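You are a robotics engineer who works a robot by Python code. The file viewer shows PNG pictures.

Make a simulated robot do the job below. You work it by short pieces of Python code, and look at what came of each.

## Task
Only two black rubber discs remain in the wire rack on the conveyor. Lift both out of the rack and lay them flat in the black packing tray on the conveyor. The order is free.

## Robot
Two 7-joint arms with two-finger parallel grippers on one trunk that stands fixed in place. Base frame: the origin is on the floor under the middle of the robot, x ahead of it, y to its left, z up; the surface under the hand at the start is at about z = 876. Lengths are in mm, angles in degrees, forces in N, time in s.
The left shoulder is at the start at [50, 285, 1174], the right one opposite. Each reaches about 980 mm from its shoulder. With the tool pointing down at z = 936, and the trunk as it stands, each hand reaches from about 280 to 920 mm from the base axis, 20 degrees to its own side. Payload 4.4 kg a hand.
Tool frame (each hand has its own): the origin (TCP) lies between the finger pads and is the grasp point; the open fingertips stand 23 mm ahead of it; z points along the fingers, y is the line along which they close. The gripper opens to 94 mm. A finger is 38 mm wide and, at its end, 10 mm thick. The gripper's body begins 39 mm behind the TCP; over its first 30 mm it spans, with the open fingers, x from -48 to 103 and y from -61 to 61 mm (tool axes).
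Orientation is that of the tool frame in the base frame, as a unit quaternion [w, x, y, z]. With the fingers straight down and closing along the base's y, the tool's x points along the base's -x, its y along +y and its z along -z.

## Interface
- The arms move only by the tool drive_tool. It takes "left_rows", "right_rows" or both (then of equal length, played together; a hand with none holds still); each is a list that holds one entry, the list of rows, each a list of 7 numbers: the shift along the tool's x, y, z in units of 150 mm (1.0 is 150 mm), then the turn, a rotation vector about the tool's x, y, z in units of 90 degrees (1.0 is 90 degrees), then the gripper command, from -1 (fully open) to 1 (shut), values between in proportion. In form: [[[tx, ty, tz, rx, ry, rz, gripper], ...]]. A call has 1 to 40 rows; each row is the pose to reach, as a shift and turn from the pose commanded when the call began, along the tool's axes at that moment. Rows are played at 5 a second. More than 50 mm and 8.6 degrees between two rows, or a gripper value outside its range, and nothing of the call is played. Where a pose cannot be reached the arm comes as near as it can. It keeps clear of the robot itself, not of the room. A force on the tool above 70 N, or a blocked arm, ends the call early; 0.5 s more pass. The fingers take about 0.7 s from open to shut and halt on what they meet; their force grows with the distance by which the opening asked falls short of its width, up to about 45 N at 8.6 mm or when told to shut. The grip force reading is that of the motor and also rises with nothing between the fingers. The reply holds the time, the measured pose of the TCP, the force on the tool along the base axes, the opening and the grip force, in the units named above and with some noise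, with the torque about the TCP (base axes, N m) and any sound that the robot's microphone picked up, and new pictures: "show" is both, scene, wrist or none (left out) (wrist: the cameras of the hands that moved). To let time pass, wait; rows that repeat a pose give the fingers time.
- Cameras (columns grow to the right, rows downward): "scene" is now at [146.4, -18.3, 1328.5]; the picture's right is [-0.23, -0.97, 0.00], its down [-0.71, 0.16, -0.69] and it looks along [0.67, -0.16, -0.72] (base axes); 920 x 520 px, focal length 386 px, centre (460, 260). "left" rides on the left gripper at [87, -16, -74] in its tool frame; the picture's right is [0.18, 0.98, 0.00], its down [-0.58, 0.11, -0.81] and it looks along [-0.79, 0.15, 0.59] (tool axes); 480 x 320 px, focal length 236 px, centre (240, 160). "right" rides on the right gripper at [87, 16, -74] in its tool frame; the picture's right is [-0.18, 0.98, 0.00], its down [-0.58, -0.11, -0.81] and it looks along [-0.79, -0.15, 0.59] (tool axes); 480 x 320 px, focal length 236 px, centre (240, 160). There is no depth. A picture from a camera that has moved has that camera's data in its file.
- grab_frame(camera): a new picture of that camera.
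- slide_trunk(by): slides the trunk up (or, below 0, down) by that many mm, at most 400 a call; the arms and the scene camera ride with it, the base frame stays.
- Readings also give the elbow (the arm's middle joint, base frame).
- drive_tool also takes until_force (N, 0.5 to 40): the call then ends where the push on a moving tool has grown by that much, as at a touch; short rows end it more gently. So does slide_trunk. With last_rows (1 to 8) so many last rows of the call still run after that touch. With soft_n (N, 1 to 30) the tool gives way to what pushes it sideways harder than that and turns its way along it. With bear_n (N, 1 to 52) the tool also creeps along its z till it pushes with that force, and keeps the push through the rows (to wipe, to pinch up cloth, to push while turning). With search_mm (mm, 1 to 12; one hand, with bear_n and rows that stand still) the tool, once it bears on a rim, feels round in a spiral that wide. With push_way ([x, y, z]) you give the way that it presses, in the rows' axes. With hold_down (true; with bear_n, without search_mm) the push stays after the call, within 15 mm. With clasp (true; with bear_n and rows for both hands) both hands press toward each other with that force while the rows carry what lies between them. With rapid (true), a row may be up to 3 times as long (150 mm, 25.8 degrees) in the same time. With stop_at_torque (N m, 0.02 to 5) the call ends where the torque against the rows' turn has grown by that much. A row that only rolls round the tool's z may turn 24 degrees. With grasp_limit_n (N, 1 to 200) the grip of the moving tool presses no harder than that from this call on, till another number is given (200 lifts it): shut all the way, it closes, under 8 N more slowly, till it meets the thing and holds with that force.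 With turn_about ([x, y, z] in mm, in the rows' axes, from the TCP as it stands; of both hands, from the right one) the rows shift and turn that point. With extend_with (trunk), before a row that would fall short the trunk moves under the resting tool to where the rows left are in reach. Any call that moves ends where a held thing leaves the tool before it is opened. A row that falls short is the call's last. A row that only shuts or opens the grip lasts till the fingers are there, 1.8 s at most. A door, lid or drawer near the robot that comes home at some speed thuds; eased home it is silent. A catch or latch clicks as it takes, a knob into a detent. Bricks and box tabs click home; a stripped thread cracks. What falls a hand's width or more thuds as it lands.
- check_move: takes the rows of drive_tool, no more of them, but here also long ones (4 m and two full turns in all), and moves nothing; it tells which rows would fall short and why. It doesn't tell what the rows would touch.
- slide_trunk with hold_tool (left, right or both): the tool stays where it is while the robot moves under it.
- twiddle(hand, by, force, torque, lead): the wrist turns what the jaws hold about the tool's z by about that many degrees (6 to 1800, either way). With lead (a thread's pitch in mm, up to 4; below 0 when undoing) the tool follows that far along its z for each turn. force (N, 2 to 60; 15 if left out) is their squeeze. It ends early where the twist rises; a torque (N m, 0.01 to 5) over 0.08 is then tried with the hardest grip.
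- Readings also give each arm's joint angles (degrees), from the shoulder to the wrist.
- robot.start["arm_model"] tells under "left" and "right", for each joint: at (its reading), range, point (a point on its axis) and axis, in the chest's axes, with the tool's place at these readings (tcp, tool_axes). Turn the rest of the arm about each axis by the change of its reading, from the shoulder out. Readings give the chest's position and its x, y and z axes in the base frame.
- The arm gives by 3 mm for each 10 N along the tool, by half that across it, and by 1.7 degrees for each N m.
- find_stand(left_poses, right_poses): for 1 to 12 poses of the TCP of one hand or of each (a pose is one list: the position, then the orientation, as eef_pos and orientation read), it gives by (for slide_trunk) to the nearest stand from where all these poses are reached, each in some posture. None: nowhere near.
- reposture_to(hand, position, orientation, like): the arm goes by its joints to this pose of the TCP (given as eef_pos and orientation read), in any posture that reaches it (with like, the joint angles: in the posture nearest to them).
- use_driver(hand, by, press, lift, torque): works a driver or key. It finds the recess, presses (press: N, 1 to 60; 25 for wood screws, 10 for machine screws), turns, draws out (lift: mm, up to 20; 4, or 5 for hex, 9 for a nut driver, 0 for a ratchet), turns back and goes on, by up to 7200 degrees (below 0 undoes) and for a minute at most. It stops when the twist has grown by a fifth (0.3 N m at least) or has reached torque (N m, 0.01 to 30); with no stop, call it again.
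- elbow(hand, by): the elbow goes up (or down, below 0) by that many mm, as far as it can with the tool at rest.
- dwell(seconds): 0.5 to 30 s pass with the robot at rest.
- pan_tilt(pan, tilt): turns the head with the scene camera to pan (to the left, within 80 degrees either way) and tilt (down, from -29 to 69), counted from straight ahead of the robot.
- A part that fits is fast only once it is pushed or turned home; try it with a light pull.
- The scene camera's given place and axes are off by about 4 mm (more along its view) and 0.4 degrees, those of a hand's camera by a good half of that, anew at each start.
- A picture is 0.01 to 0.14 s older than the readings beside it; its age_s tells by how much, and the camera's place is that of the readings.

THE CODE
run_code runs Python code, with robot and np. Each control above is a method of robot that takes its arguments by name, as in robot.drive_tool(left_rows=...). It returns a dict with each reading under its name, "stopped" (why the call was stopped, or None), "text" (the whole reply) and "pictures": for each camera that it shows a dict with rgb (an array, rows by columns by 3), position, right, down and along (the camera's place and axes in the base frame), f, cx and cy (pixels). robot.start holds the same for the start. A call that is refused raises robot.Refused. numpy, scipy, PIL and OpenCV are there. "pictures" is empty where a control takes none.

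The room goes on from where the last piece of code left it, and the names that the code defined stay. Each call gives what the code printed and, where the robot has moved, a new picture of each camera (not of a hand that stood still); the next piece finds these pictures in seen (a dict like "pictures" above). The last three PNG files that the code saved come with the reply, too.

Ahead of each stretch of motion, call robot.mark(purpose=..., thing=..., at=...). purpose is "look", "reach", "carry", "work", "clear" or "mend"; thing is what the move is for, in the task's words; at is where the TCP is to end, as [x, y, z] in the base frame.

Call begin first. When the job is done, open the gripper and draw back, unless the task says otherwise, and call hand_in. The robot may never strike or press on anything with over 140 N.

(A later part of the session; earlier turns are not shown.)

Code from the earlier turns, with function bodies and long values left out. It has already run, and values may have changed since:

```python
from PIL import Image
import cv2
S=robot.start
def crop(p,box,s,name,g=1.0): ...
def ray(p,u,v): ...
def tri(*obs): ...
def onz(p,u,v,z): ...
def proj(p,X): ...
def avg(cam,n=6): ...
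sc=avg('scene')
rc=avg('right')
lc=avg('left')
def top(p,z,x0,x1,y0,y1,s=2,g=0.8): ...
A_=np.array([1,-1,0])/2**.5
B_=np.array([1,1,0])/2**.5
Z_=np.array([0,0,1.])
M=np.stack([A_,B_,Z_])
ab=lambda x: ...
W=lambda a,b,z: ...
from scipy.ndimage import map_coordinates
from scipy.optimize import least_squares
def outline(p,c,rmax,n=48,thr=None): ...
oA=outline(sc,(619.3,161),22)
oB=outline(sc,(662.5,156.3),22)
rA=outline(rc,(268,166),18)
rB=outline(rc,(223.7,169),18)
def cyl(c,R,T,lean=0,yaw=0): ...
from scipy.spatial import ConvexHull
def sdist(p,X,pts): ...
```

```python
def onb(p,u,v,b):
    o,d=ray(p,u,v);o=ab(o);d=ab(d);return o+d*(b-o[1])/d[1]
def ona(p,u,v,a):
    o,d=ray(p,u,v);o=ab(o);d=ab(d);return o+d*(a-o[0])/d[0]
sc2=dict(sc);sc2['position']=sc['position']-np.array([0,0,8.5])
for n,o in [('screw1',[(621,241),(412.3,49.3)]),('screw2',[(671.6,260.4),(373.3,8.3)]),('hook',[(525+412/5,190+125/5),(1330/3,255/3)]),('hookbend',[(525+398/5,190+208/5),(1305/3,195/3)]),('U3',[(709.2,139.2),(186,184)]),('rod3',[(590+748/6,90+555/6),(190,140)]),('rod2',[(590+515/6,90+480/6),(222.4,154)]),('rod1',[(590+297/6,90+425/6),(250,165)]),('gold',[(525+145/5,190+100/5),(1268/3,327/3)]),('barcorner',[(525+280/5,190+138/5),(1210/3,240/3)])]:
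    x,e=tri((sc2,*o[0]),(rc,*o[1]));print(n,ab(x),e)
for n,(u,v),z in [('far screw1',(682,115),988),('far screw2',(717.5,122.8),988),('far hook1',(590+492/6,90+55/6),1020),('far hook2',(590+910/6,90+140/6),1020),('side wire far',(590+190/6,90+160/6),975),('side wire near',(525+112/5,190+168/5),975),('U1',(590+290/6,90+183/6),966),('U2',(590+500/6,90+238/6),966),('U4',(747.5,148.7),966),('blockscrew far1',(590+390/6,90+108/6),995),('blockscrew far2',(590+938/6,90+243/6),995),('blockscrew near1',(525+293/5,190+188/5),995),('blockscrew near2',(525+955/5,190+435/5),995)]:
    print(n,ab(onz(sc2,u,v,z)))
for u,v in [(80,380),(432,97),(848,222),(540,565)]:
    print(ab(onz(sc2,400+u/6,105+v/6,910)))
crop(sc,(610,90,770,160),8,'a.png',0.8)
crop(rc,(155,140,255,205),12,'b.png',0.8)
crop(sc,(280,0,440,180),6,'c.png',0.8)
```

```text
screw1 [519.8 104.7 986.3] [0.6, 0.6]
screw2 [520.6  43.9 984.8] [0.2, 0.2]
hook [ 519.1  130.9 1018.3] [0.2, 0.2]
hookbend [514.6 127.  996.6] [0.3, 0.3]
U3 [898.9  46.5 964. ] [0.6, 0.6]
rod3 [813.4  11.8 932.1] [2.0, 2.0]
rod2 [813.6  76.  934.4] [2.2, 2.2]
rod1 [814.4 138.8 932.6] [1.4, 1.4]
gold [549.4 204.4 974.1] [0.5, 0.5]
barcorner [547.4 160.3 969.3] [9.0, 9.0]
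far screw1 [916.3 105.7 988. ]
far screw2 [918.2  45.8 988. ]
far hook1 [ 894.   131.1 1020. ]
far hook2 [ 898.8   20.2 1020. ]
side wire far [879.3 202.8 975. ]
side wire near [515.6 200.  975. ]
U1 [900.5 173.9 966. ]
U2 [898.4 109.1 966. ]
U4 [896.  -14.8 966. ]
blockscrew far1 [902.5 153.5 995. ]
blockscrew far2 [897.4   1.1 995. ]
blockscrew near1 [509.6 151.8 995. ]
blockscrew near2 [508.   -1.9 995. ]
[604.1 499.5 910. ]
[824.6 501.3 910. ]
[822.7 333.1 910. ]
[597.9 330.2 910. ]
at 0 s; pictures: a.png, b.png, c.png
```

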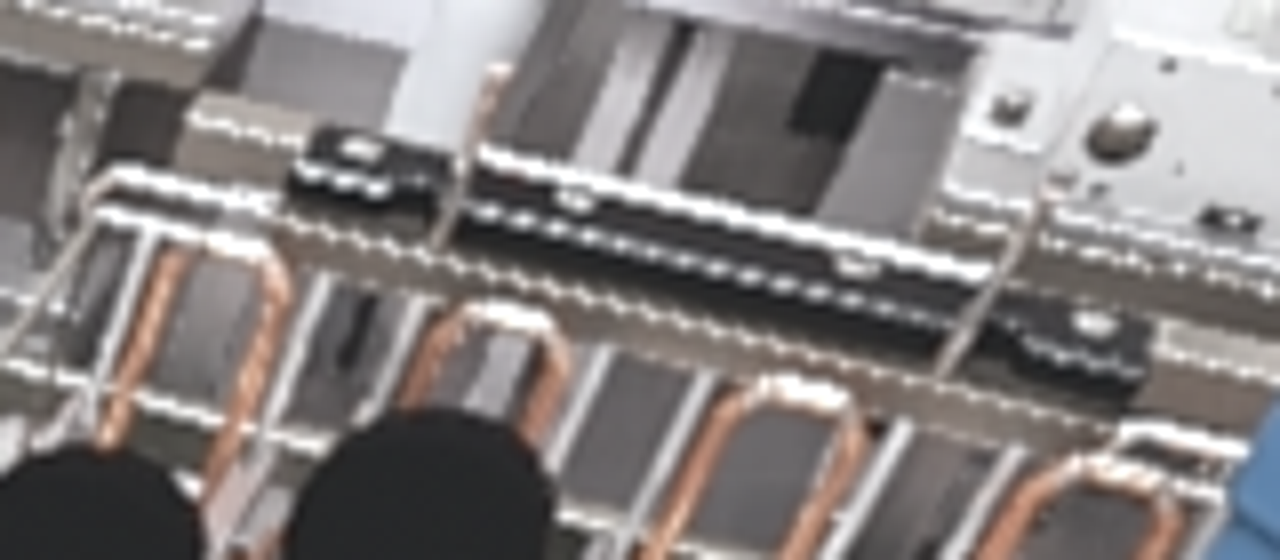

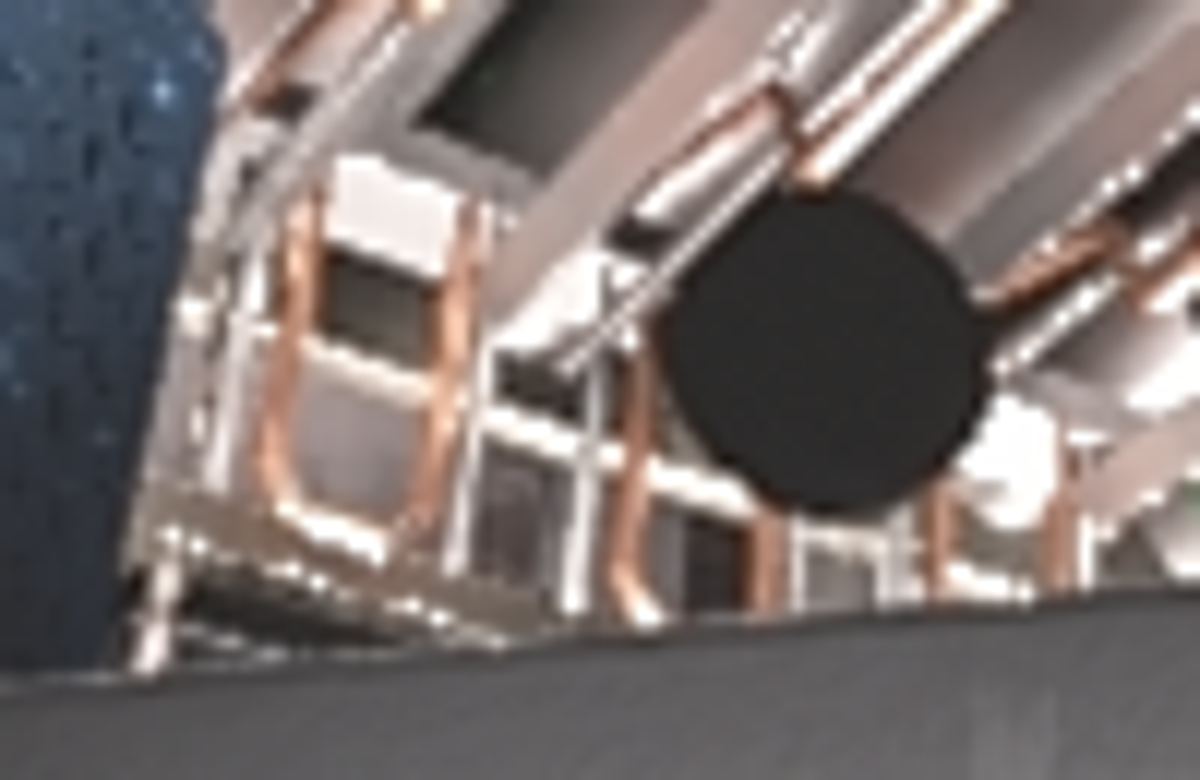

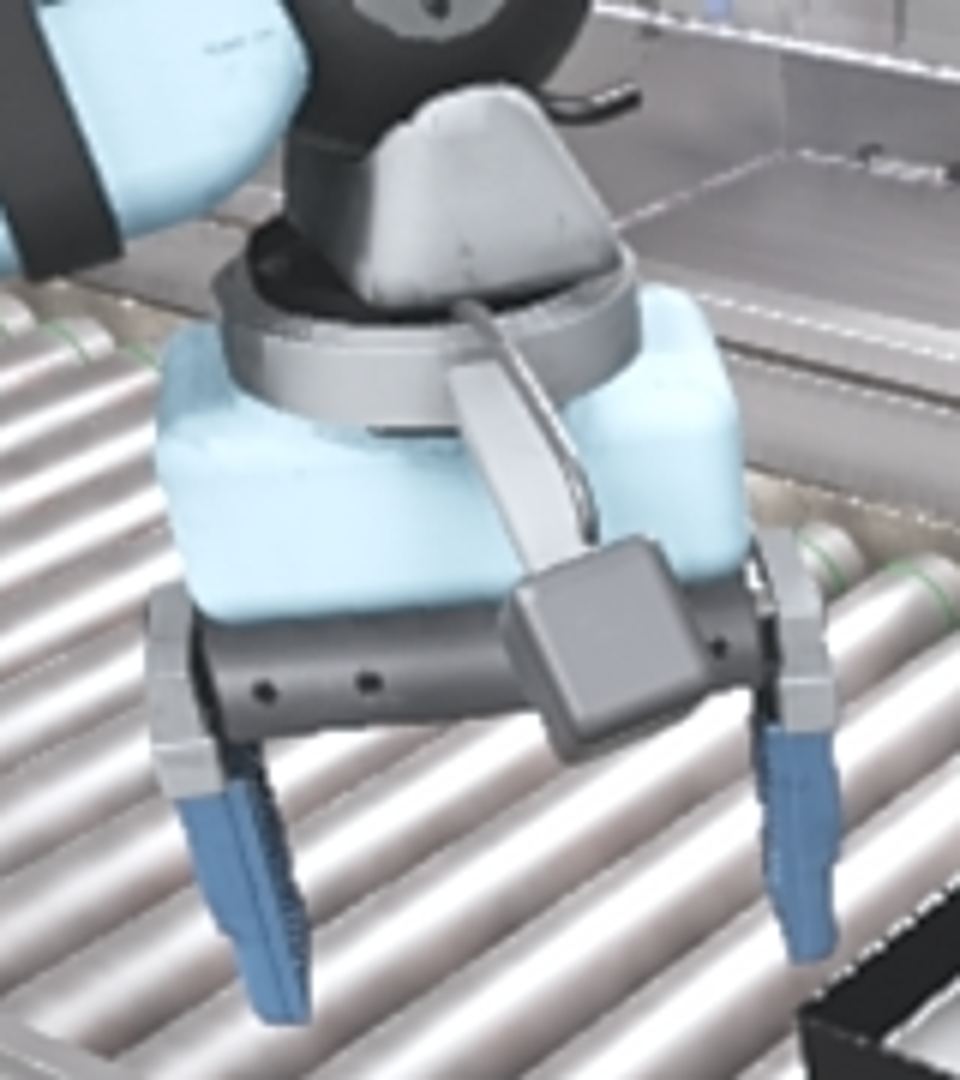

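```python
from scipy.spatial.transform import Rotation as Rot, Slerp
from scipy.interpolate import PchipInterpolator
def q2R(q): return Rot.from_quat([q[1],q[2],q[3],q[0]])
def R2q(R): q=R.as_quat(); return [q[3],q[0],q[1],q[2]]
def ori(tilt=0,yaw=0):
    t=np.radians(tilt)
    x=np.array([0,-1,0.]);z=np.array([np.sin(t),0,-np.cos(t)]);y=np.cross(z,x)
    return Rot.from_euler('z',yaw,degrees=True)*Rot.from_matrix(M.T@np.stack([x,y,z],1))
gcmd=lambda gap: float(np.clip(1-2*gap/94,-1,1))
cur=dict(p=np.array(S['right_eef_pos']),R=q2R(S['right_orientation']),g=-1.0)
def torows(poses):
    rows=[]
    for p,R,g in poses:
        rows.append([*(cur['R'].inv().apply(p-cur['p'])/150),*((cur['R'].inv()*R).as_rotvec()/(np.pi/2)),g])
    return [[[float(v) for v in r] for r in rows]]
def path(wps,v=28,w=6.5):
    P=[cur['p']]+[np.asarray(x[0],float) for x in wps];Rs=[cur['R']]+[x[1] for x in wps];G=[cur['g']]+[x[2] for x in wps]
    d=[max(np.linalg.norm(P[i+1]-P[i])/v,np.degrees((Rs[i].inv()*Rs[i+1]).magnitude())/w,0.3) for i in range(len(wps))]
    s=np.r_[0,np.cumsum(d)];n=max(2,int(np.ceil(s[-1]*1.2)))
    t=np.arange(1,n+1)/n;t=np.clip((t-0.5*np.sin(2*np.pi*t)/(2*np.pi))*s[-1],0,s[-1])
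    pp=PchipInterpolator(s,np.array(P))(t);rr=Slerp(s,Rot.concatenate(Rs))(t);gg=np.interp(t,s,G)
    return [(pp[i],rr[i],float(gg[i])) for i in range(n)]
def rep(r):
    print('stopped',r['stopped'],'t',r['time_s'],'abz',ab(r['right_eef_pos']),'gap',r['right_finger_gap'],'grip',r['right_grip_force'],'F',r['right_wrist_force'],'M',r['right_moment'],'q',r['right_joint angles'],'elbow',r['right_elbow'],{k:v for k,v in r.items() if 'sound' in k or 'heard' in k})
def play(poses,**kw):
    global last
    r=robot.drive_tool(right_rows=torows(poses),**kw);last=r
    if r['stopped']: cur.update(p=np.array(r['right_eef_pos']),R=q2R(r['right_orientation']),g=poses[-1][2])
    else: cur.update(p=poses[-1][0],R=poses[-1][1],g=poses[-1][2])
    rep(r);print(' err',ab(np.array(r['right_eef_pos'])-cur['p']),np.degrees((cur['R'].inv()*q2R(r['right_orientation'])).as_rotvec()))
    return r
c=robot.check_move(right_rows=torows([(W(799,171,1020),ori(),0),(W(799,171,957),ori(),0),(W(799,171,1060),ori(),0),(W(760,420,1030),ori(45),0),(W(760,430,930),ori(48),0),(W(695,400,930),ori(48),0),(W(720,380,1060),ori(35),0),(W(825,108,1030),ori(20),0),(W(851,108,953),ori(20),0)]))
print(c['text'] if isinstance(c,dict) else c)
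robot.mark(purpose='reach',thing='left black rubber disc in the wire rack',at=list(W(799,171,957)))
r=play(path([(W(735,108,1055),ori(),gcmd(76))]))
r1=avg('right');s1=avg('scene',3)
crop(r1,(0,0,320,213),4,'a.png',0.8)
```

```text
every row is in reach
stopped None t 2.8 abz [ 736.7  107.5 1053.6] gap 74.9 grip 0.1 F [0.0, 0.0, 0.7] M [0.0, 0.0, -0.04] q [69.9, 59.9, -56.9, 97.5, 82.0, -106.5, -11.5] elbow [263.6, -640.1, 1106.0] {}
 err [ 1.7 -0.5 -1.4] [-0.1 -0.  -0. ]
at 3 s; pictures: scene, right, a.png
```

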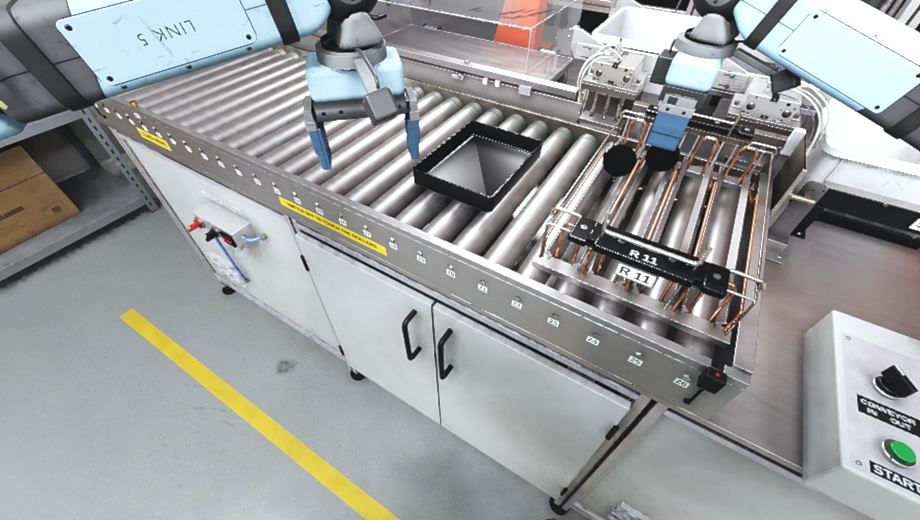

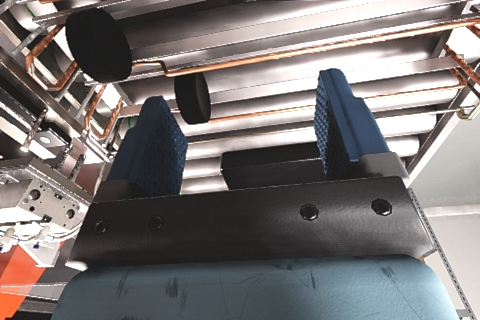

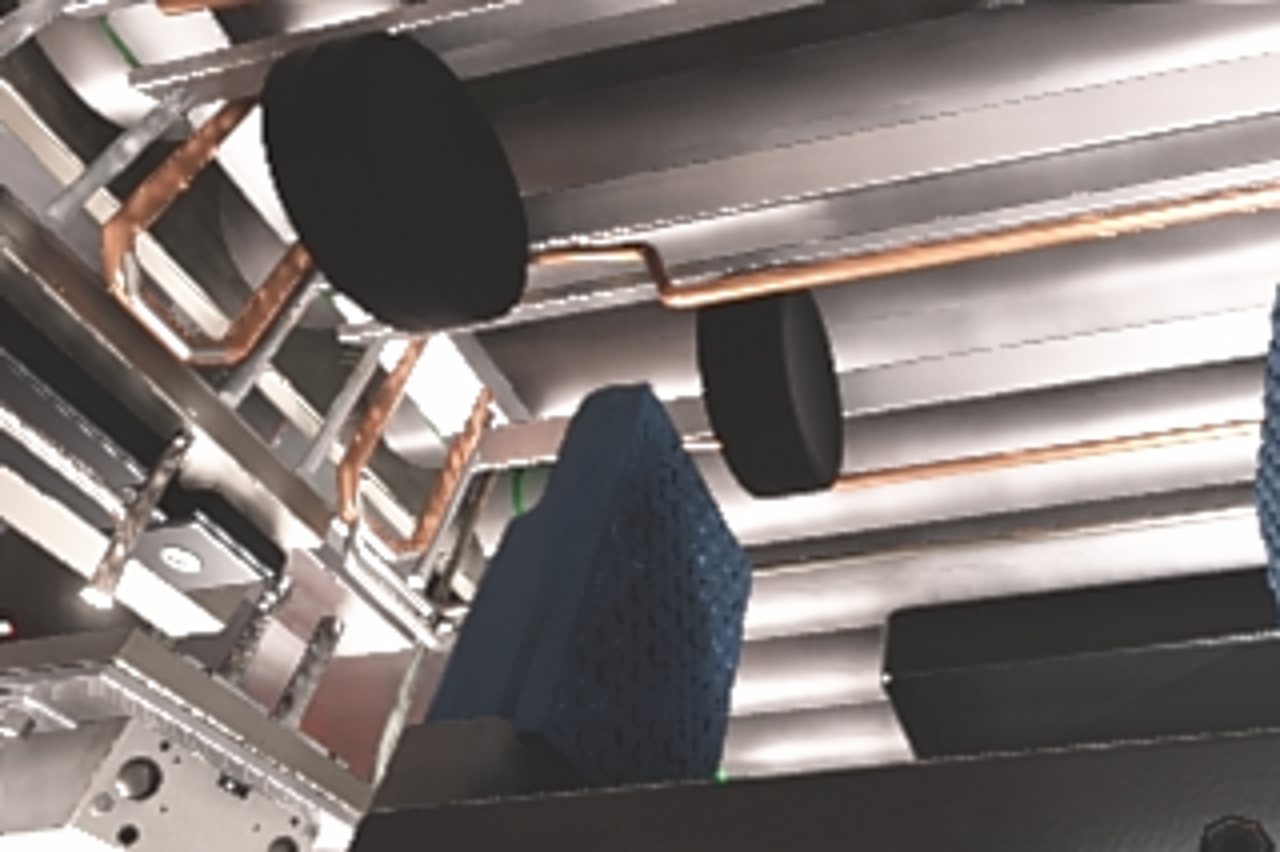

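```python
qA=outline(r1,(193,98),35,60);qB=outline(r1,(99,46),50,72)
qA=qA[qA[:,1]>80]
fits={}
for nm,o1,o2,o3,c0 in [('A',oA,rA,qA,(797,169,930)),('B',oB,rB,qB,(860,105,930))]:
  for fr in (0,1):
    def f(q):
        X=cyl(q[:3],q[3],q[4],q[5]*fr,q[6]*fr)
        return np.r_[sdist(sc2,X+W(*q[7:10]),o1),sdist(rc,X+W(*q[10:13]),o2),sdist(r1,X,o3),q[5:7]*0.01,q[7:10]*0.08,q[10:13]*0.15]
    r=least_squares(f,[*c0,27,18,0,0,0,0,0,0,0,0],loss='soft_l1',f_scale=0.5)
    r=least_squares(f,r.x,loss='cauchy',f_scale=0.4)
    print(nm,r.x,np.degrees(r.x[5:7]),r.cost);fits[nm]=r.x
for n,o in [('hook tip',[(610+500/8,90+70/8),(97/4,597/4)]),('hook base',[(610+440/8,90+243/8),(183/4,438/4)]),('block screw',[(610+360/8,90+148/8),(181/4,559/4)]),('U2',[(590+500/6,90+238/6),(150/4,328/4)]),('U1',[(590+290/6,90+183/6),(372/4,532/4)]),('rod1',[(590+297/6,90+425/6),(672/4,297/4)]),('tray far right top',[(400+848/6,105+222/6),(886/4,680/4)]),('tray far right bot',[(400+835/6,105+310/6),(890/4,612/4)]),('side wire far',[(610+95/8,90+212/8),(425/4,645/4)])]:
    x,e=tri((sc2,*o[0]),(r1,*o[1]));print(n,ab(x),e)
crop(r1,(0,0,240,200),5,'a.png',0.5)
crop(s1,(600,0,780,200),5,'b.png',0.7)
```

```text
A [812.5 187.7 905.9  30.7   6.1   0.    0.    0.4 -14.6  15.8   0.1   0.1
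   6. ] [0. 0.] 18.876019835381644
A [802.4 170.6 929.   27.9  20.4  -0.3  -0.1  -1.2   0.5  -0.5  -1.9   1.9
   0.1] [-14.9  -7.1] 20.956765743703848
B [851.7 102.8 934.7  27.3  17.9   0.   -0.    0.2   4.6  -1.6  -0.2  -0.4
  -0.4] [ 0. -0.] 7.652475075268304
B [852.  103.  934.3  27.4  16.9   0.    0.    0.2   4.4  -1.3  -0.1  -0.4
  -0.2] [1.5 0.3] 7.427790617515422
hook tip [ 910.1  131.1 1013.8] [0.8, 0.8]
hook base [912.  128.7 971.8] [1.4, 1.4]
block screw [933.9 155.2 980. ] [1.1, 1.1]
U2 [905.7 108.5 961.8] [1.2, 1.2]
U1 [904.  173.  962.1] [2.5, 2.5]
rod1 [809.2 137.7 935.7] [1.7, 1.7]
tray far right top [807.2 327.3 917.6] [1.4, 1.4]
tray far right bot [806.7 326.2 884.2] [1.7, 1.7]
side wire far [910.5 208.3 965. ] [3.6, 3.6]
at 3 s; pictures: a.png, b.png
```

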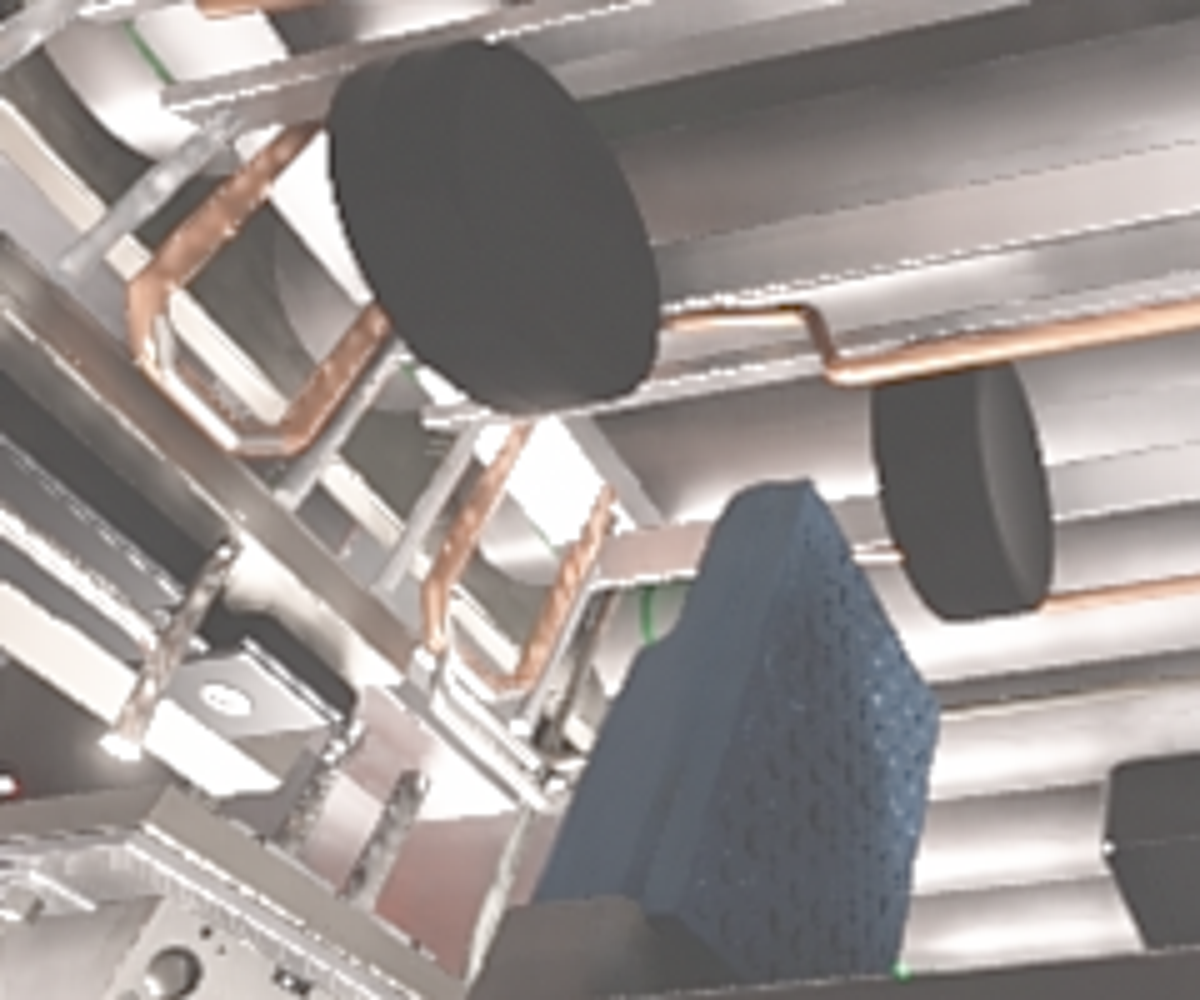

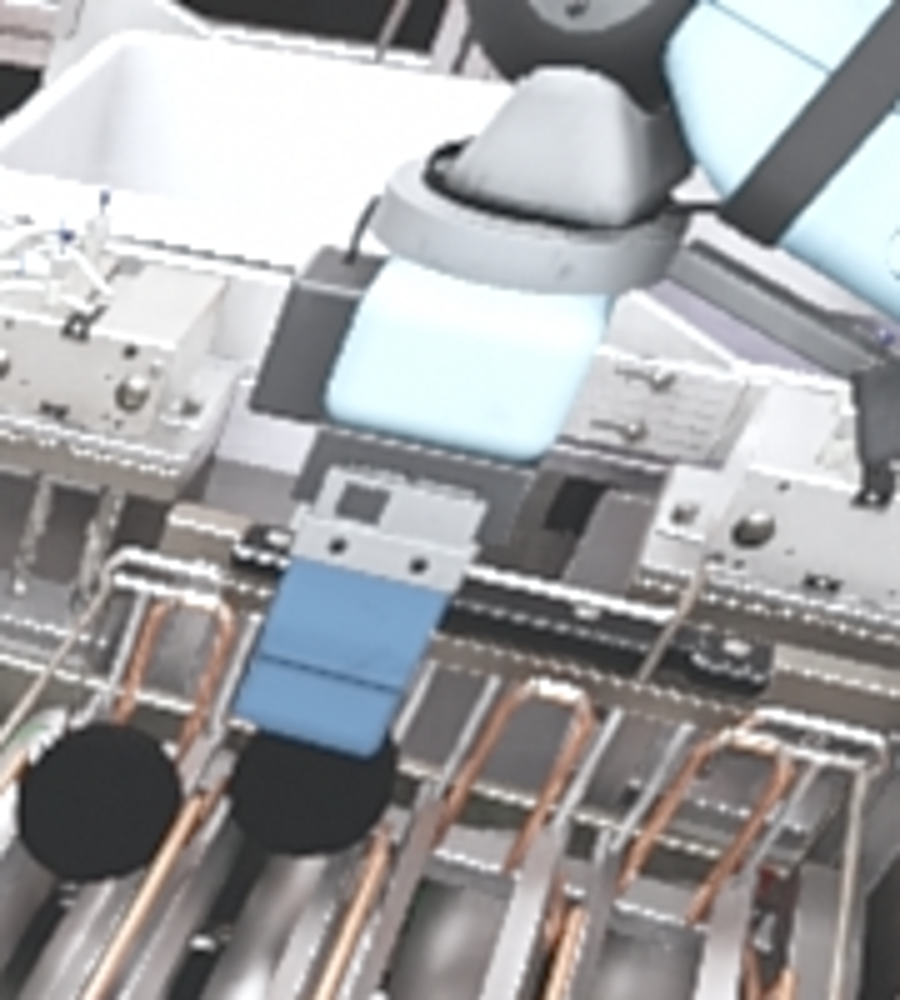

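```python
qA=np.array([(872,400),(875,470),(888,530),(910,585),(940,617),(1000,617),(1040,605),(1054,550),(1050,490),(1035,425),(1015,372)])/5
def f(q):
    out=[]
    for c,o1,o2,o3 in [(q[0:3],oA,rA,qA),(q[3:6],oB,rB,qB)]:
        X=cyl(c,q[6],q[7],0,q[8])
        out+= [sdist(sc2,X+W(*q[9:12]),o1),sdist(rc,X+W(*q[12:15]),o2),sdist(r1,X,o3)]
    return np.r_[np.concatenate(out),q[9:12]*0.08,q[12:15]*0.15]
r=least_squares(f,[793,167,934,852,103,934,27.4,18,0,0,0,0,0,0,0],loss='soft_l1',f_scale=0.5)
r=least_squares(f,r.x,loss='cauchy',f_scale=0.4);print(r.x,np.degrees(r.x[8]),r.cost);Q=r.x
print(sdist(r1,cyl(Q[:3],Q[6],Q[7],0,Q[8]),qA))
sc3=dict(sc2);sc3['position']=sc2['position']-W(*Q[9:12])
tc=dict(position=[87,16,-74],right=[-0.184,0.983,0],down=[-0.581,-0.109,-0.8065],along=[-0.793,-0.148,0.591],f=235.5,cx=240,cy=160)
print('bar',onz(tc,90,203,-39),onz(tc,400,177,-39))
print('tips',onz(tc,161,96,23),onz(tc,187,142,23),onz(tc,320,70,23),onz(tc,314,122,23))
for n,o in [('hook tip',[(610+500/8,90+70/8),(97/4,597/4)]),('hook base',[(610+440/8,90+243/8),(183/4,438/4)]),('rod1',[(590+297/6,90+425/6),(672/4,297/4)]),('tray far right top',[(400+848/6,105+222/6),(886/4,680/4)]),('tray far right bot',[(400+835/6,105+310/6),(890/4,612/4)]),('side wire far',[(610+95/8,90+212/8),(425/4,645/4)])]:
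    x,e=tri((sc3,*o[0]),(r1,*o[1]));print(n,ab(x),e)
for z in (955,965,975): print('wire',z,ab(onz(r1,760/4,572/4,z)),ab(onz(r1,1240/4,508/4,z)),ab(onz(sc3,590+10/6,90+432/6,z)))
print('rod dir',ab(onz(r1,690/4,297/4,936)),ab(onz(r1,1270/4,195/4,936)))
for u,v in [(80,380),(432,97),(848,222),(540,565)]:
    print(ab(onz(sc3,400+u/6,105+v/6,916)))
```

```text
[793.8 165.9 934.1 851.9 102.9 934.5  27.3  17.8   0.    0.1   4.5  -1.4
  -0.2  -0.3  -0.3] 0.15781209403076887 15.535968941592996
[-0.   0.2  0.3  0.4 -0.5  0.1 -0.7  0.2  0.4  0.1 -0.1]
bar [ 25.3 -46.6 -39. ] [ 23.9  49.6 -39. ]
tips [ 18.4 -37.7  23. ] [-18.1 -37.6  23. ] [18.7 40.5 23. ] [-14.8  40.   23. ]
hook tip [ 901.9  126.3 1018.6] [0.6, 0.6]
hook base [904.7 124.3 977.1] [0.7, 0.7]
rod1 [806.9 134.1 939.3] [0.3, 0.3]
tray far right top [805.7 322.6 920.3] [0.9, 0.9]
tray far right bot [805.3 321.6 887.1] [1.1, 1.1]
side wire far [905.3 203.2 969. ] [3.9, 3.9]
wire 955 [812.4 211.3 955. ] [680.4 210.1 955. ] [731.3 201.6 955. ]
wire 965 [807.1 200.3 965. ] [682.7 199.2 965. ] [714.5 198.5 965. ]
wire 975 [801.7 189.4 975. ] [685.  188.4 975. ] [697.7 195.3 975. ]
rod dir [804.1 136.4 936. ] [674.7 136.2 936. ]
[598.5 490.5 916. ]
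[816.5 492.2 916. ]
[814.7 326.  916. ]
[592.3 323.1 916. ]
at 3 s; pictures: none, as the robot has not moved
```

```python
robot.mark(purpose='reach',thing='left black rubber disc in the wire rack',at=list(W(793.5,166,961)))
r=play(path([(W(790,163,1005),ori(),gcmd(48)),(W(793,166,962),ori(),gcmd(48))],v=20))
r2=avg('right',3);s2=avg('scene',3)
def overlay(p,Xs,box,s,name,g=0.6):
    im=(255*(p['rgb']/255.)**g).astype(np.uint8)
    im=np.array(Image.fromarray(im).crop(box).resize(((box[2]-box[0])*s,(box[3]-box[1])*s),Image.BICUBIC))
    for X in Xs:
        for u,v in proj(p,X): cv2.circle(im,(int((u-box[0])*s),int((v-box[1])*s)),1,(0,255,0),-1)
    Image.fromarray(im).save(name)
overlay(r2,[cyl(Q[:3],Q[6],Q[7])],(0,0,480,240),3,'a.png')
crop(s2,(570,40,740,210),6,'b.png',0.7)
```

```text
stopped None t 5.1 abz [793.3 167.1 962.3] gap 48.3 grip 0.2 F [0.5, -0.3, -0.2] M [0.01, 0.02, -0.02] q [67.3, 50.5, -61.3, 80.6, 74.3, -98.0, -19.5] elbow [312.3, -598.9, 1076.6] {}
 err [0.3 1.1 0.3] [-0.2 -0.2 -0. ]
at 5 s; pictures: scene, right, a.png, b.png
```

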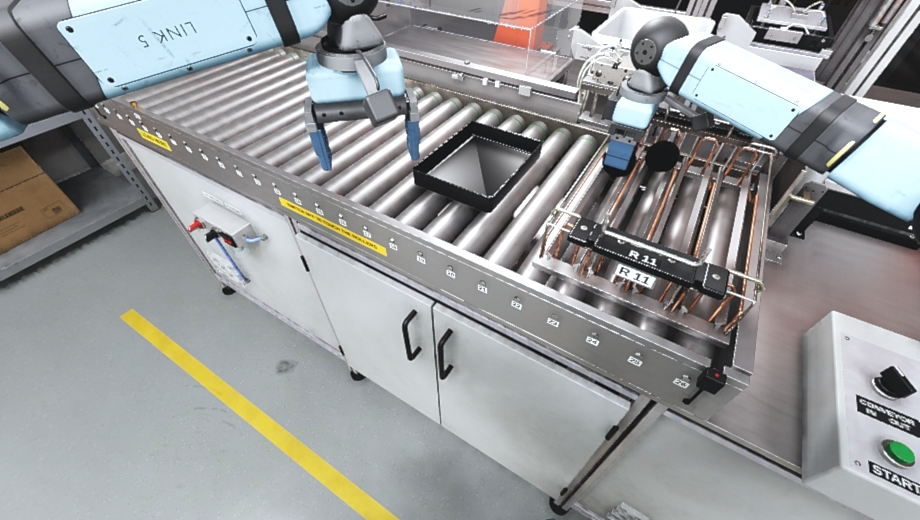

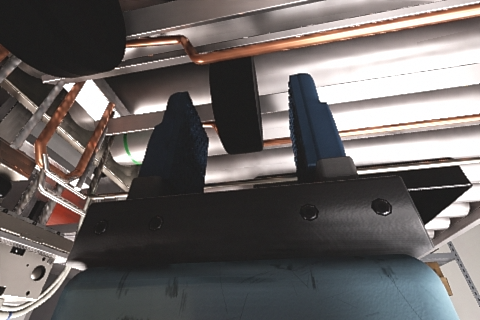

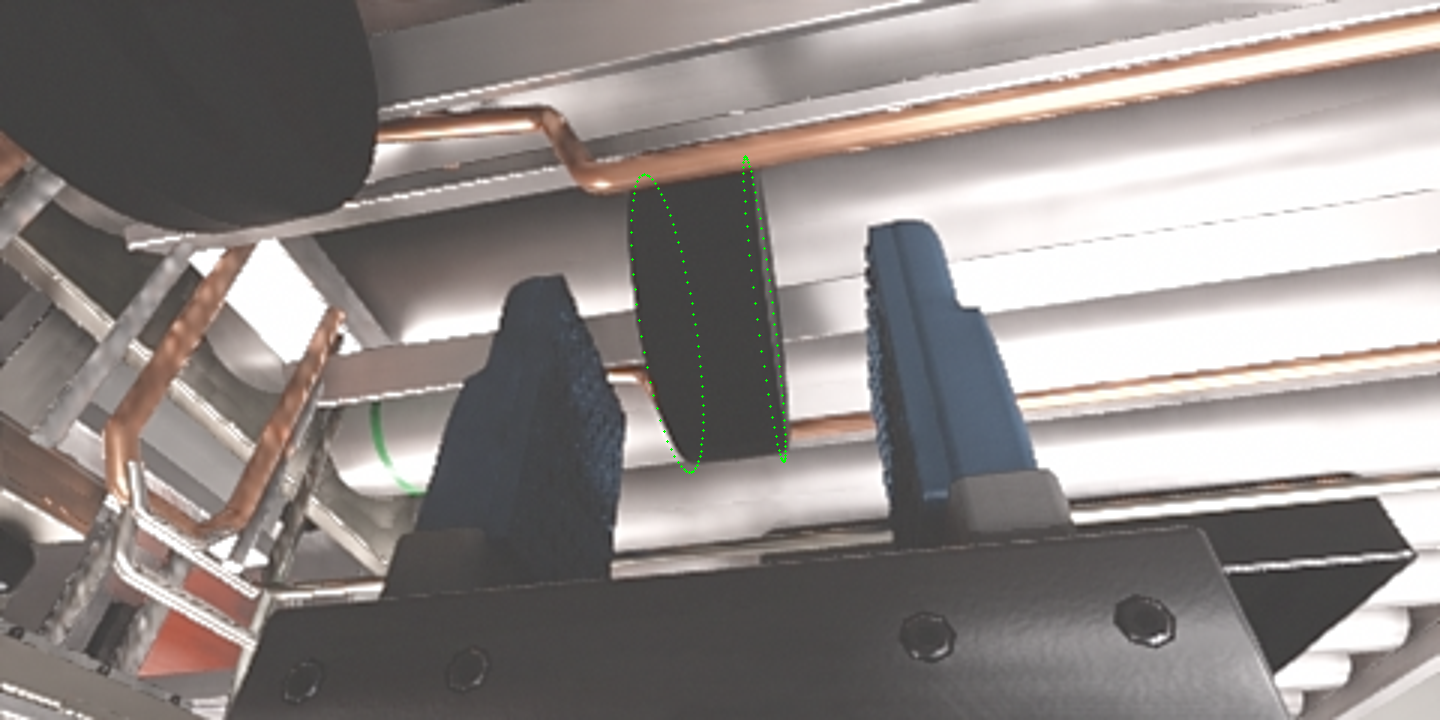

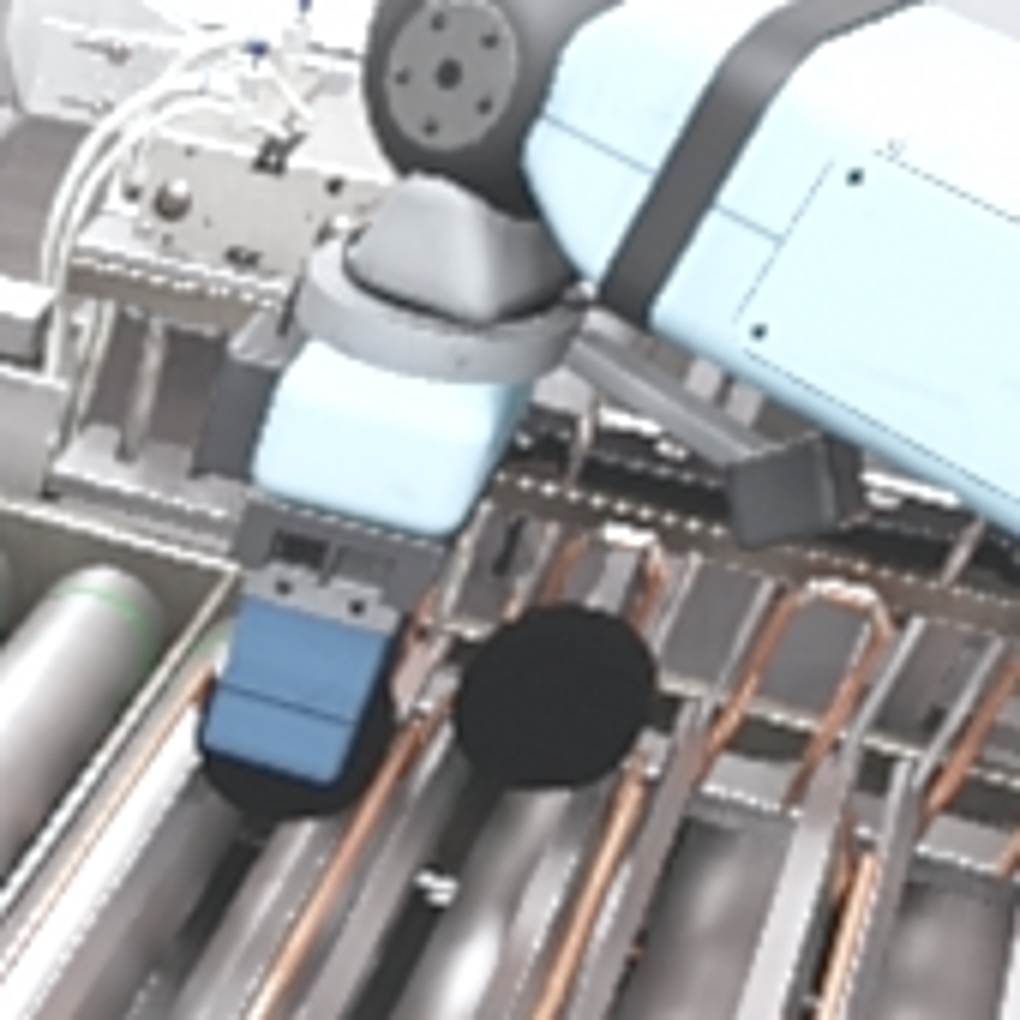

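```python
am=S['arm_model']['right']
def fk(q,chest=None):
    chest=np.array(last['chest position']) if chest is None else chest
    R=np.eye(3);t=np.zeros(3);pts=[];axs=[]
    for i in range(7):
        p=np.array(am['point'][i]);a=np.array(am['axis'][i]);a=a/np.linalg.norm(a)
        pts.append(R@p+t+chest);axs.append(R@a)
        Ri=Rot.from_rotvec(a*np.radians(q[i]-am['at'][i])).as_matrix()
        t=R@(p-Ri@p)+t;R=R@Ri
    return R@np.array(am['tcp'])+t+chest,Rot.from_matrix(R@np.array(am['tool_axes']).T),np.array(pts),np.array(axs)
def simik(q,poses):
    q=np.array(q,float)
    for p,Rr,_ in poses:
        for _ in range(6):
            x,R,pts,axs=fk(q)
            J=np.vstack([np.cross(axs,x-pts).T/300,axs.T]);e=np.r_[(p-x)/300,(Rr*R.inv()).as_rotvec()]
            q+=np.degrees(np.linalg.pinv(J)@e)*0.7
    return q
qn=last['right_joint angles'];print(fk(qn)[0],last['right_eef_pos'])
sv=dict(cur);cur.update(p=np.array(S['right_eef_pos']),R=q2R(S['right_orientation']))
print('pred',simik(S['right_joint angles'],path([(W(735,108,1055),ori(),0),(W(790,163,1005),ori(),0),(W(793,166,962),ori(),0)])),qn);cur.update(sv)
for tgt,tl,yw in [((750,425,932),50,0),((690,390,932),50,0),((750,430,932),50,45),((750,430,932),50,90),((670,430,932),50,90)]:
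    q=simik(qn,path([(W(793,166,1050),ori(),0),(W(tgt[0],tgt[1],1020),ori(tl,yw),0),(W(*tgt),ori(tl,yw),0)]))
    pts=fk(q)[2];print(tgt,tl,yw,q,'elbow',ab(pts[3]),'wrist',ab(pts[5]))
print('tray near right top',[ab(x) if i==0 else x for i,x in enumerate(tri((sc3,490,105+565/6),(r2,1412/3,553/3)))])
print('tray near right bot',[ab(x) if i==0 else x for i,x in enumerate(tri((sc3,490,105+643/6),(r2,1379/3,497/3)))])
```

```text
[ 679.  -444.4  962.6] [679.1, -442.8, 962.3]
pred [  56.6   44.9  -42.3   80.9   62.5 -106.9  -22.9] [67.3, 50.5, -61.3, 80.6, 74.3, -98.0, -19.5]
(750, 425, 932) 50 0 [ 75.2  18.9 -83.1  62.7  26.5 -85.9   2.6] elbow [ 596.1   27.3 1072.9] wrist [ 625.9  425.  1036.2]
(690, 390, 932) 50 0 [ 73.7  23.9 -83.8  78.4  26.1 -94.8   8.6] elbow [ 610.5   -7.  1065.6] wrist [ 565.9  390.  1036.2]
(750, 430, 932) 50 45 [ 68.3  30.  -73.1  74.5  32.2 -55.3 -36. ] elbow [ 620.2  -56.  1041.3] wrist [ 662.3  342.2 1036.2]
(750, 430, 932) 50 90 [  62.    30.   -56.9   65.6   79.1  -48.2 -114.2] elbow [ 611.   -68.8 1009. ] wrist [ 750.   305.9 1036.1]
(670, 430, 932) 50 90 [ 60.8  32.8 -62.   79.7  69.9 -46.  -97.6] elbow [ 614.1  -89.5 1005.1] wrist [ 670.   305.9 1036.1]
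tray near right top [array([589. , 321.1, 918.1]), [0.7, 0.7]]
tray near right bot [array([587.2, 319.5, 894.3]), [1.4, 1.4]]
at 5 s; pictures: none, as the robot has not moved
```

```python
r=play([(cur['p'],cur['R'],1.0)],grasp_limit_n=25)
if 12<r['right_finger_gap']<21:
    robot.mark(purpose='carry',thing='first black rubber disc to the black packing tray',at=list(W(740,425,930)))
    r=play(path([(W(793,166,1030),ori(),1),(W(775,260,1045),ori(18),1),(W(744,405,1015),ori(49),1),(W(740,425,975),ori(55),1)],v=26,w=5.5))
r3=avg('right',3);s3=avg('scene',3)
print('elbow',ab(r['right_elbow']))
crop(r3,(0,0,480,240),3,'a.png',0.6)
crop(s3,(380,40,760,320),3,'b.png',0.7)
```

```text
stopped None t 6.8 abz [793.4 167.1 962.2] gap 19.5 grip 21.4 F [-0.1, -0.4, 0.3] M [0.01, 0.01, 0.0] q [67.3, 50.5, -61.3, 80.7, 74.3, -98.0, -19.5] elbow [312.3, -598.9, 1076.6] {}
 err [0.4 1.1 0.2] [-0.2 -0.2 -0. ]
stopped None t 10.7 abz [741.5 426.7 975. ] gap 19.6 grip 21.7 F [-0.6, 0.4, -1.2] M [0.01, -0.01, 0.0] q [77.7, 19.6, -83.8, 66.7, 23.6, -89.5, 3.3] elbow [442.3, -404.8, 1090.7] {}
 err [1.5 1.7 0. ] [-0.  -0.5  0. ]
elbow [ 599.    26.5 1090.7]
at 11 s; pictures: scene, right, a.png, b.png
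```

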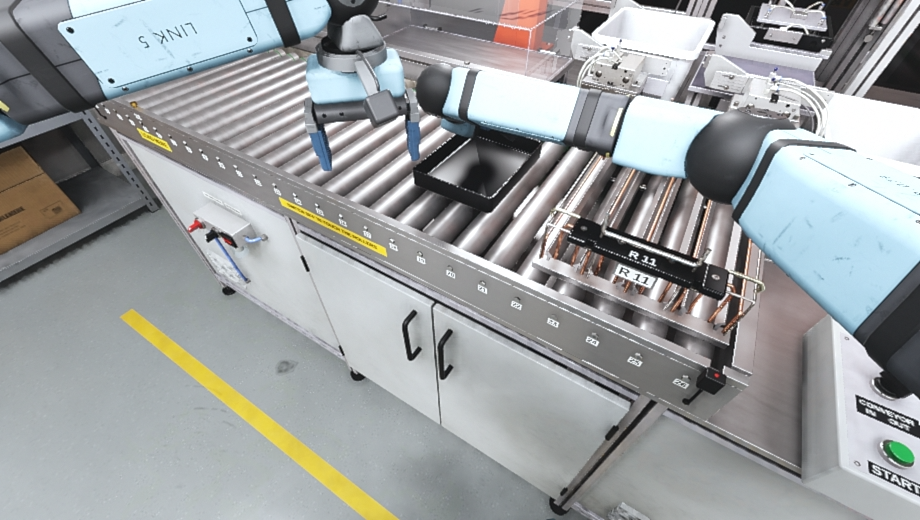

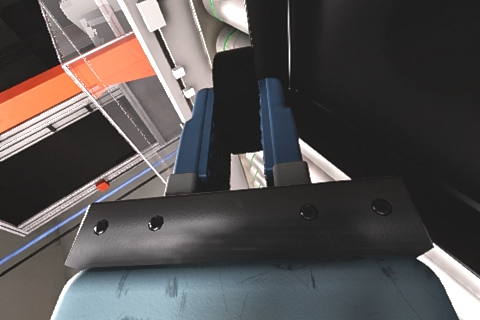

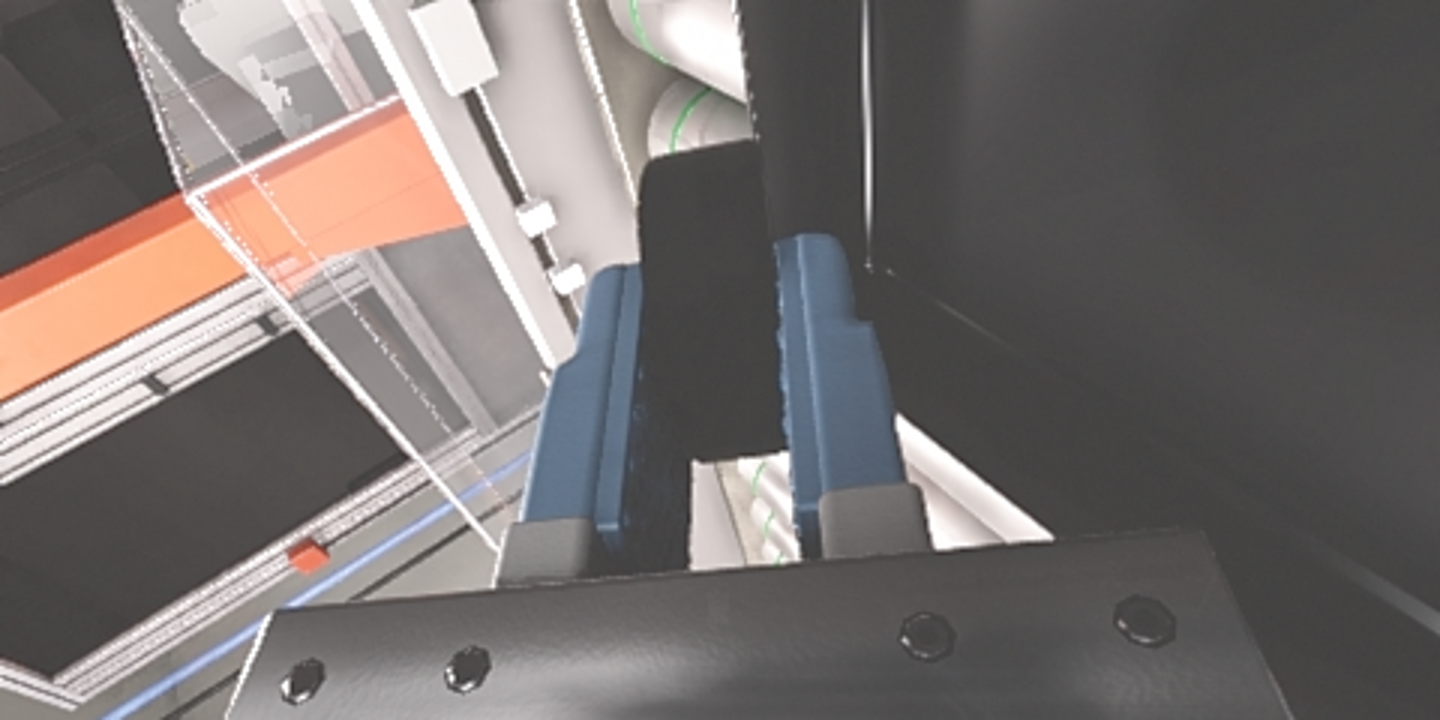

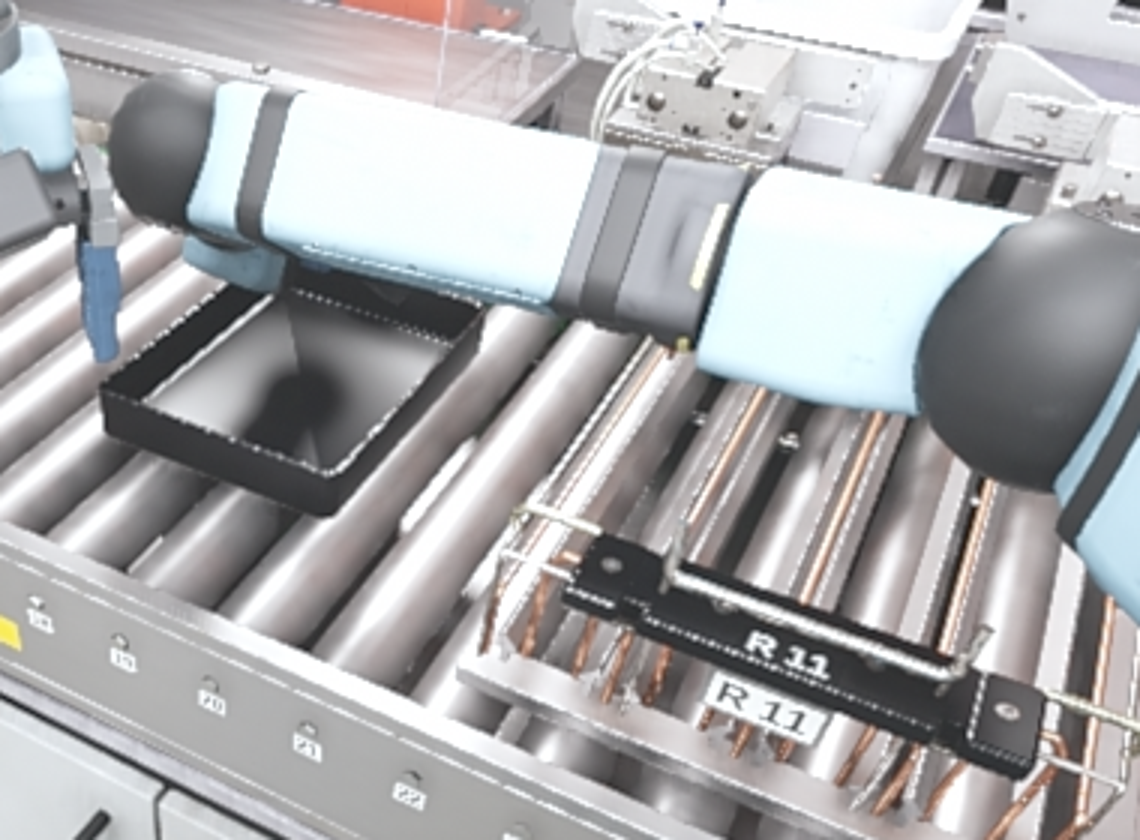

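```python
x,e=tri((sc3,400+445/6,105+185/6),(r3,875/3,268/3));print('floor corner',ab(x),e)
for z in (914,919): print('far wall top',ab(onz(r3,737/3,1,z)),ab(onz(r3,755/3,135/3,z)),'left wall top',ab(onz(r3,900/3,413/3,z)),ab(onz(r3,1055/3,538/3,z)))
for z in (886,891): print('floor edge',ab(onz(r3,866/3,1,z)),ab(onz(r3,869/3,260/3,z)),ab(onz(r3,1430/3,615/3,z)))
print(last['text'])
```

```text
floor corner [801.3 476.5 890.8] [1.5, 1.5]
far wall top [815.2 400.2 914. ] [815.9 429.3 914. ] left wall top [764.4 490.2 914. ] [713.5 492.1 914. ]
far wall top [807.3 396.8 919. ] [808.  424.3 919. ] left wall top [759.3 481.8 919. ] [711.2 483.6 919. ]
floor edge [806.8 408.8 886. ] [807.5 478.5 886. ] [657.5 480.1 886. ]
floor edge [801.1 405.9 891. ] [801.8 472.7 891. ] [658.1 474.1 891. ]
time_s: 10.7
left_eef_pos: [585.4, -12.6, 1080.8]
left_orientation: [0.0, 0.0, 1.0, 0.0]
left_wrist_force: [0.8, -0.2, 0.2]
left_moment: [0.02, 0.01, 0.02]
left_finger_gap: 94.1
left_grip_force: 0.1
left_joint angles: [91.6, 13.6, -82.8, 88.2, -88.7, 97.6, -105.3]
left_elbow: [464.0, 363.3, 1190.5]
right_eef_pos: [826.0, -222.6, 975.0]
right_orientation: [0.18, -0.341, 0.819, -0.425]
right_wrist_force: [-0.6, 0.4, -1.2]
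right_moment: [0.01, -0.01, 0.0]
right_finger_gap: 19.6
right_grip_force: 21.7
right_joint angles: [77.7, 19.6, -83.8, 66.7, 23.6, -89.5, 3.3]
right_elbow: [442.3, -404.8, 1090.7]
right joints allow a turn about the tool's z of: [210.0, -190.0]
trunk travel left (down, up): [-254.0, 310.0]
chest position: [-0.7, 0.8, 1174.4]
chest axes: [[1.0, 0.0, 0.0001], [0.0, 1.0, 0.0], [-0.0001, 0.0, 1.0]]
head pan, tilt: [-13.0, 46.4]
at 11 s; pictures: none, as the robot has not moved
```

```python
robot.mark(purpose='carry',thing='first black rubber disc into the black packing tray',at=list(W(739,423,929)))
zs=[970,965,960,955,950,945,941,938]+list(np.arange(936,919,-1.3))
r=play([(W(739,423,z),ori(55),1.0) for z in zs],until_force=2.5)
print(ab(r['right_elbow']))
r4=avg('right',4)
crop(r4,(120,0,480,270),3,'a.png',0.45)
```

```text
stopped stopped in row 17 (right hand): the force on the tool changed by as much as was asked; the commanded pose now lies on the row's line, as far along as the tool got t 14.6 abz [740.2 424.8 930.4] gap 19.6 grip 21.4 F [0.4, -1.1, 0.7] M [-0.01, -0.01, -0.01] q [74.3, 19.1, -84.4, 65.1, 21.3, -87.1, 5.4] elbow [438.5, -403.8, 1068.9] {}
 err [0. 0. 0.] [0. 0. 0.]
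[ 595.6   24.5 1068.9]
at 15 s; pictures: scene, right, a.png
```

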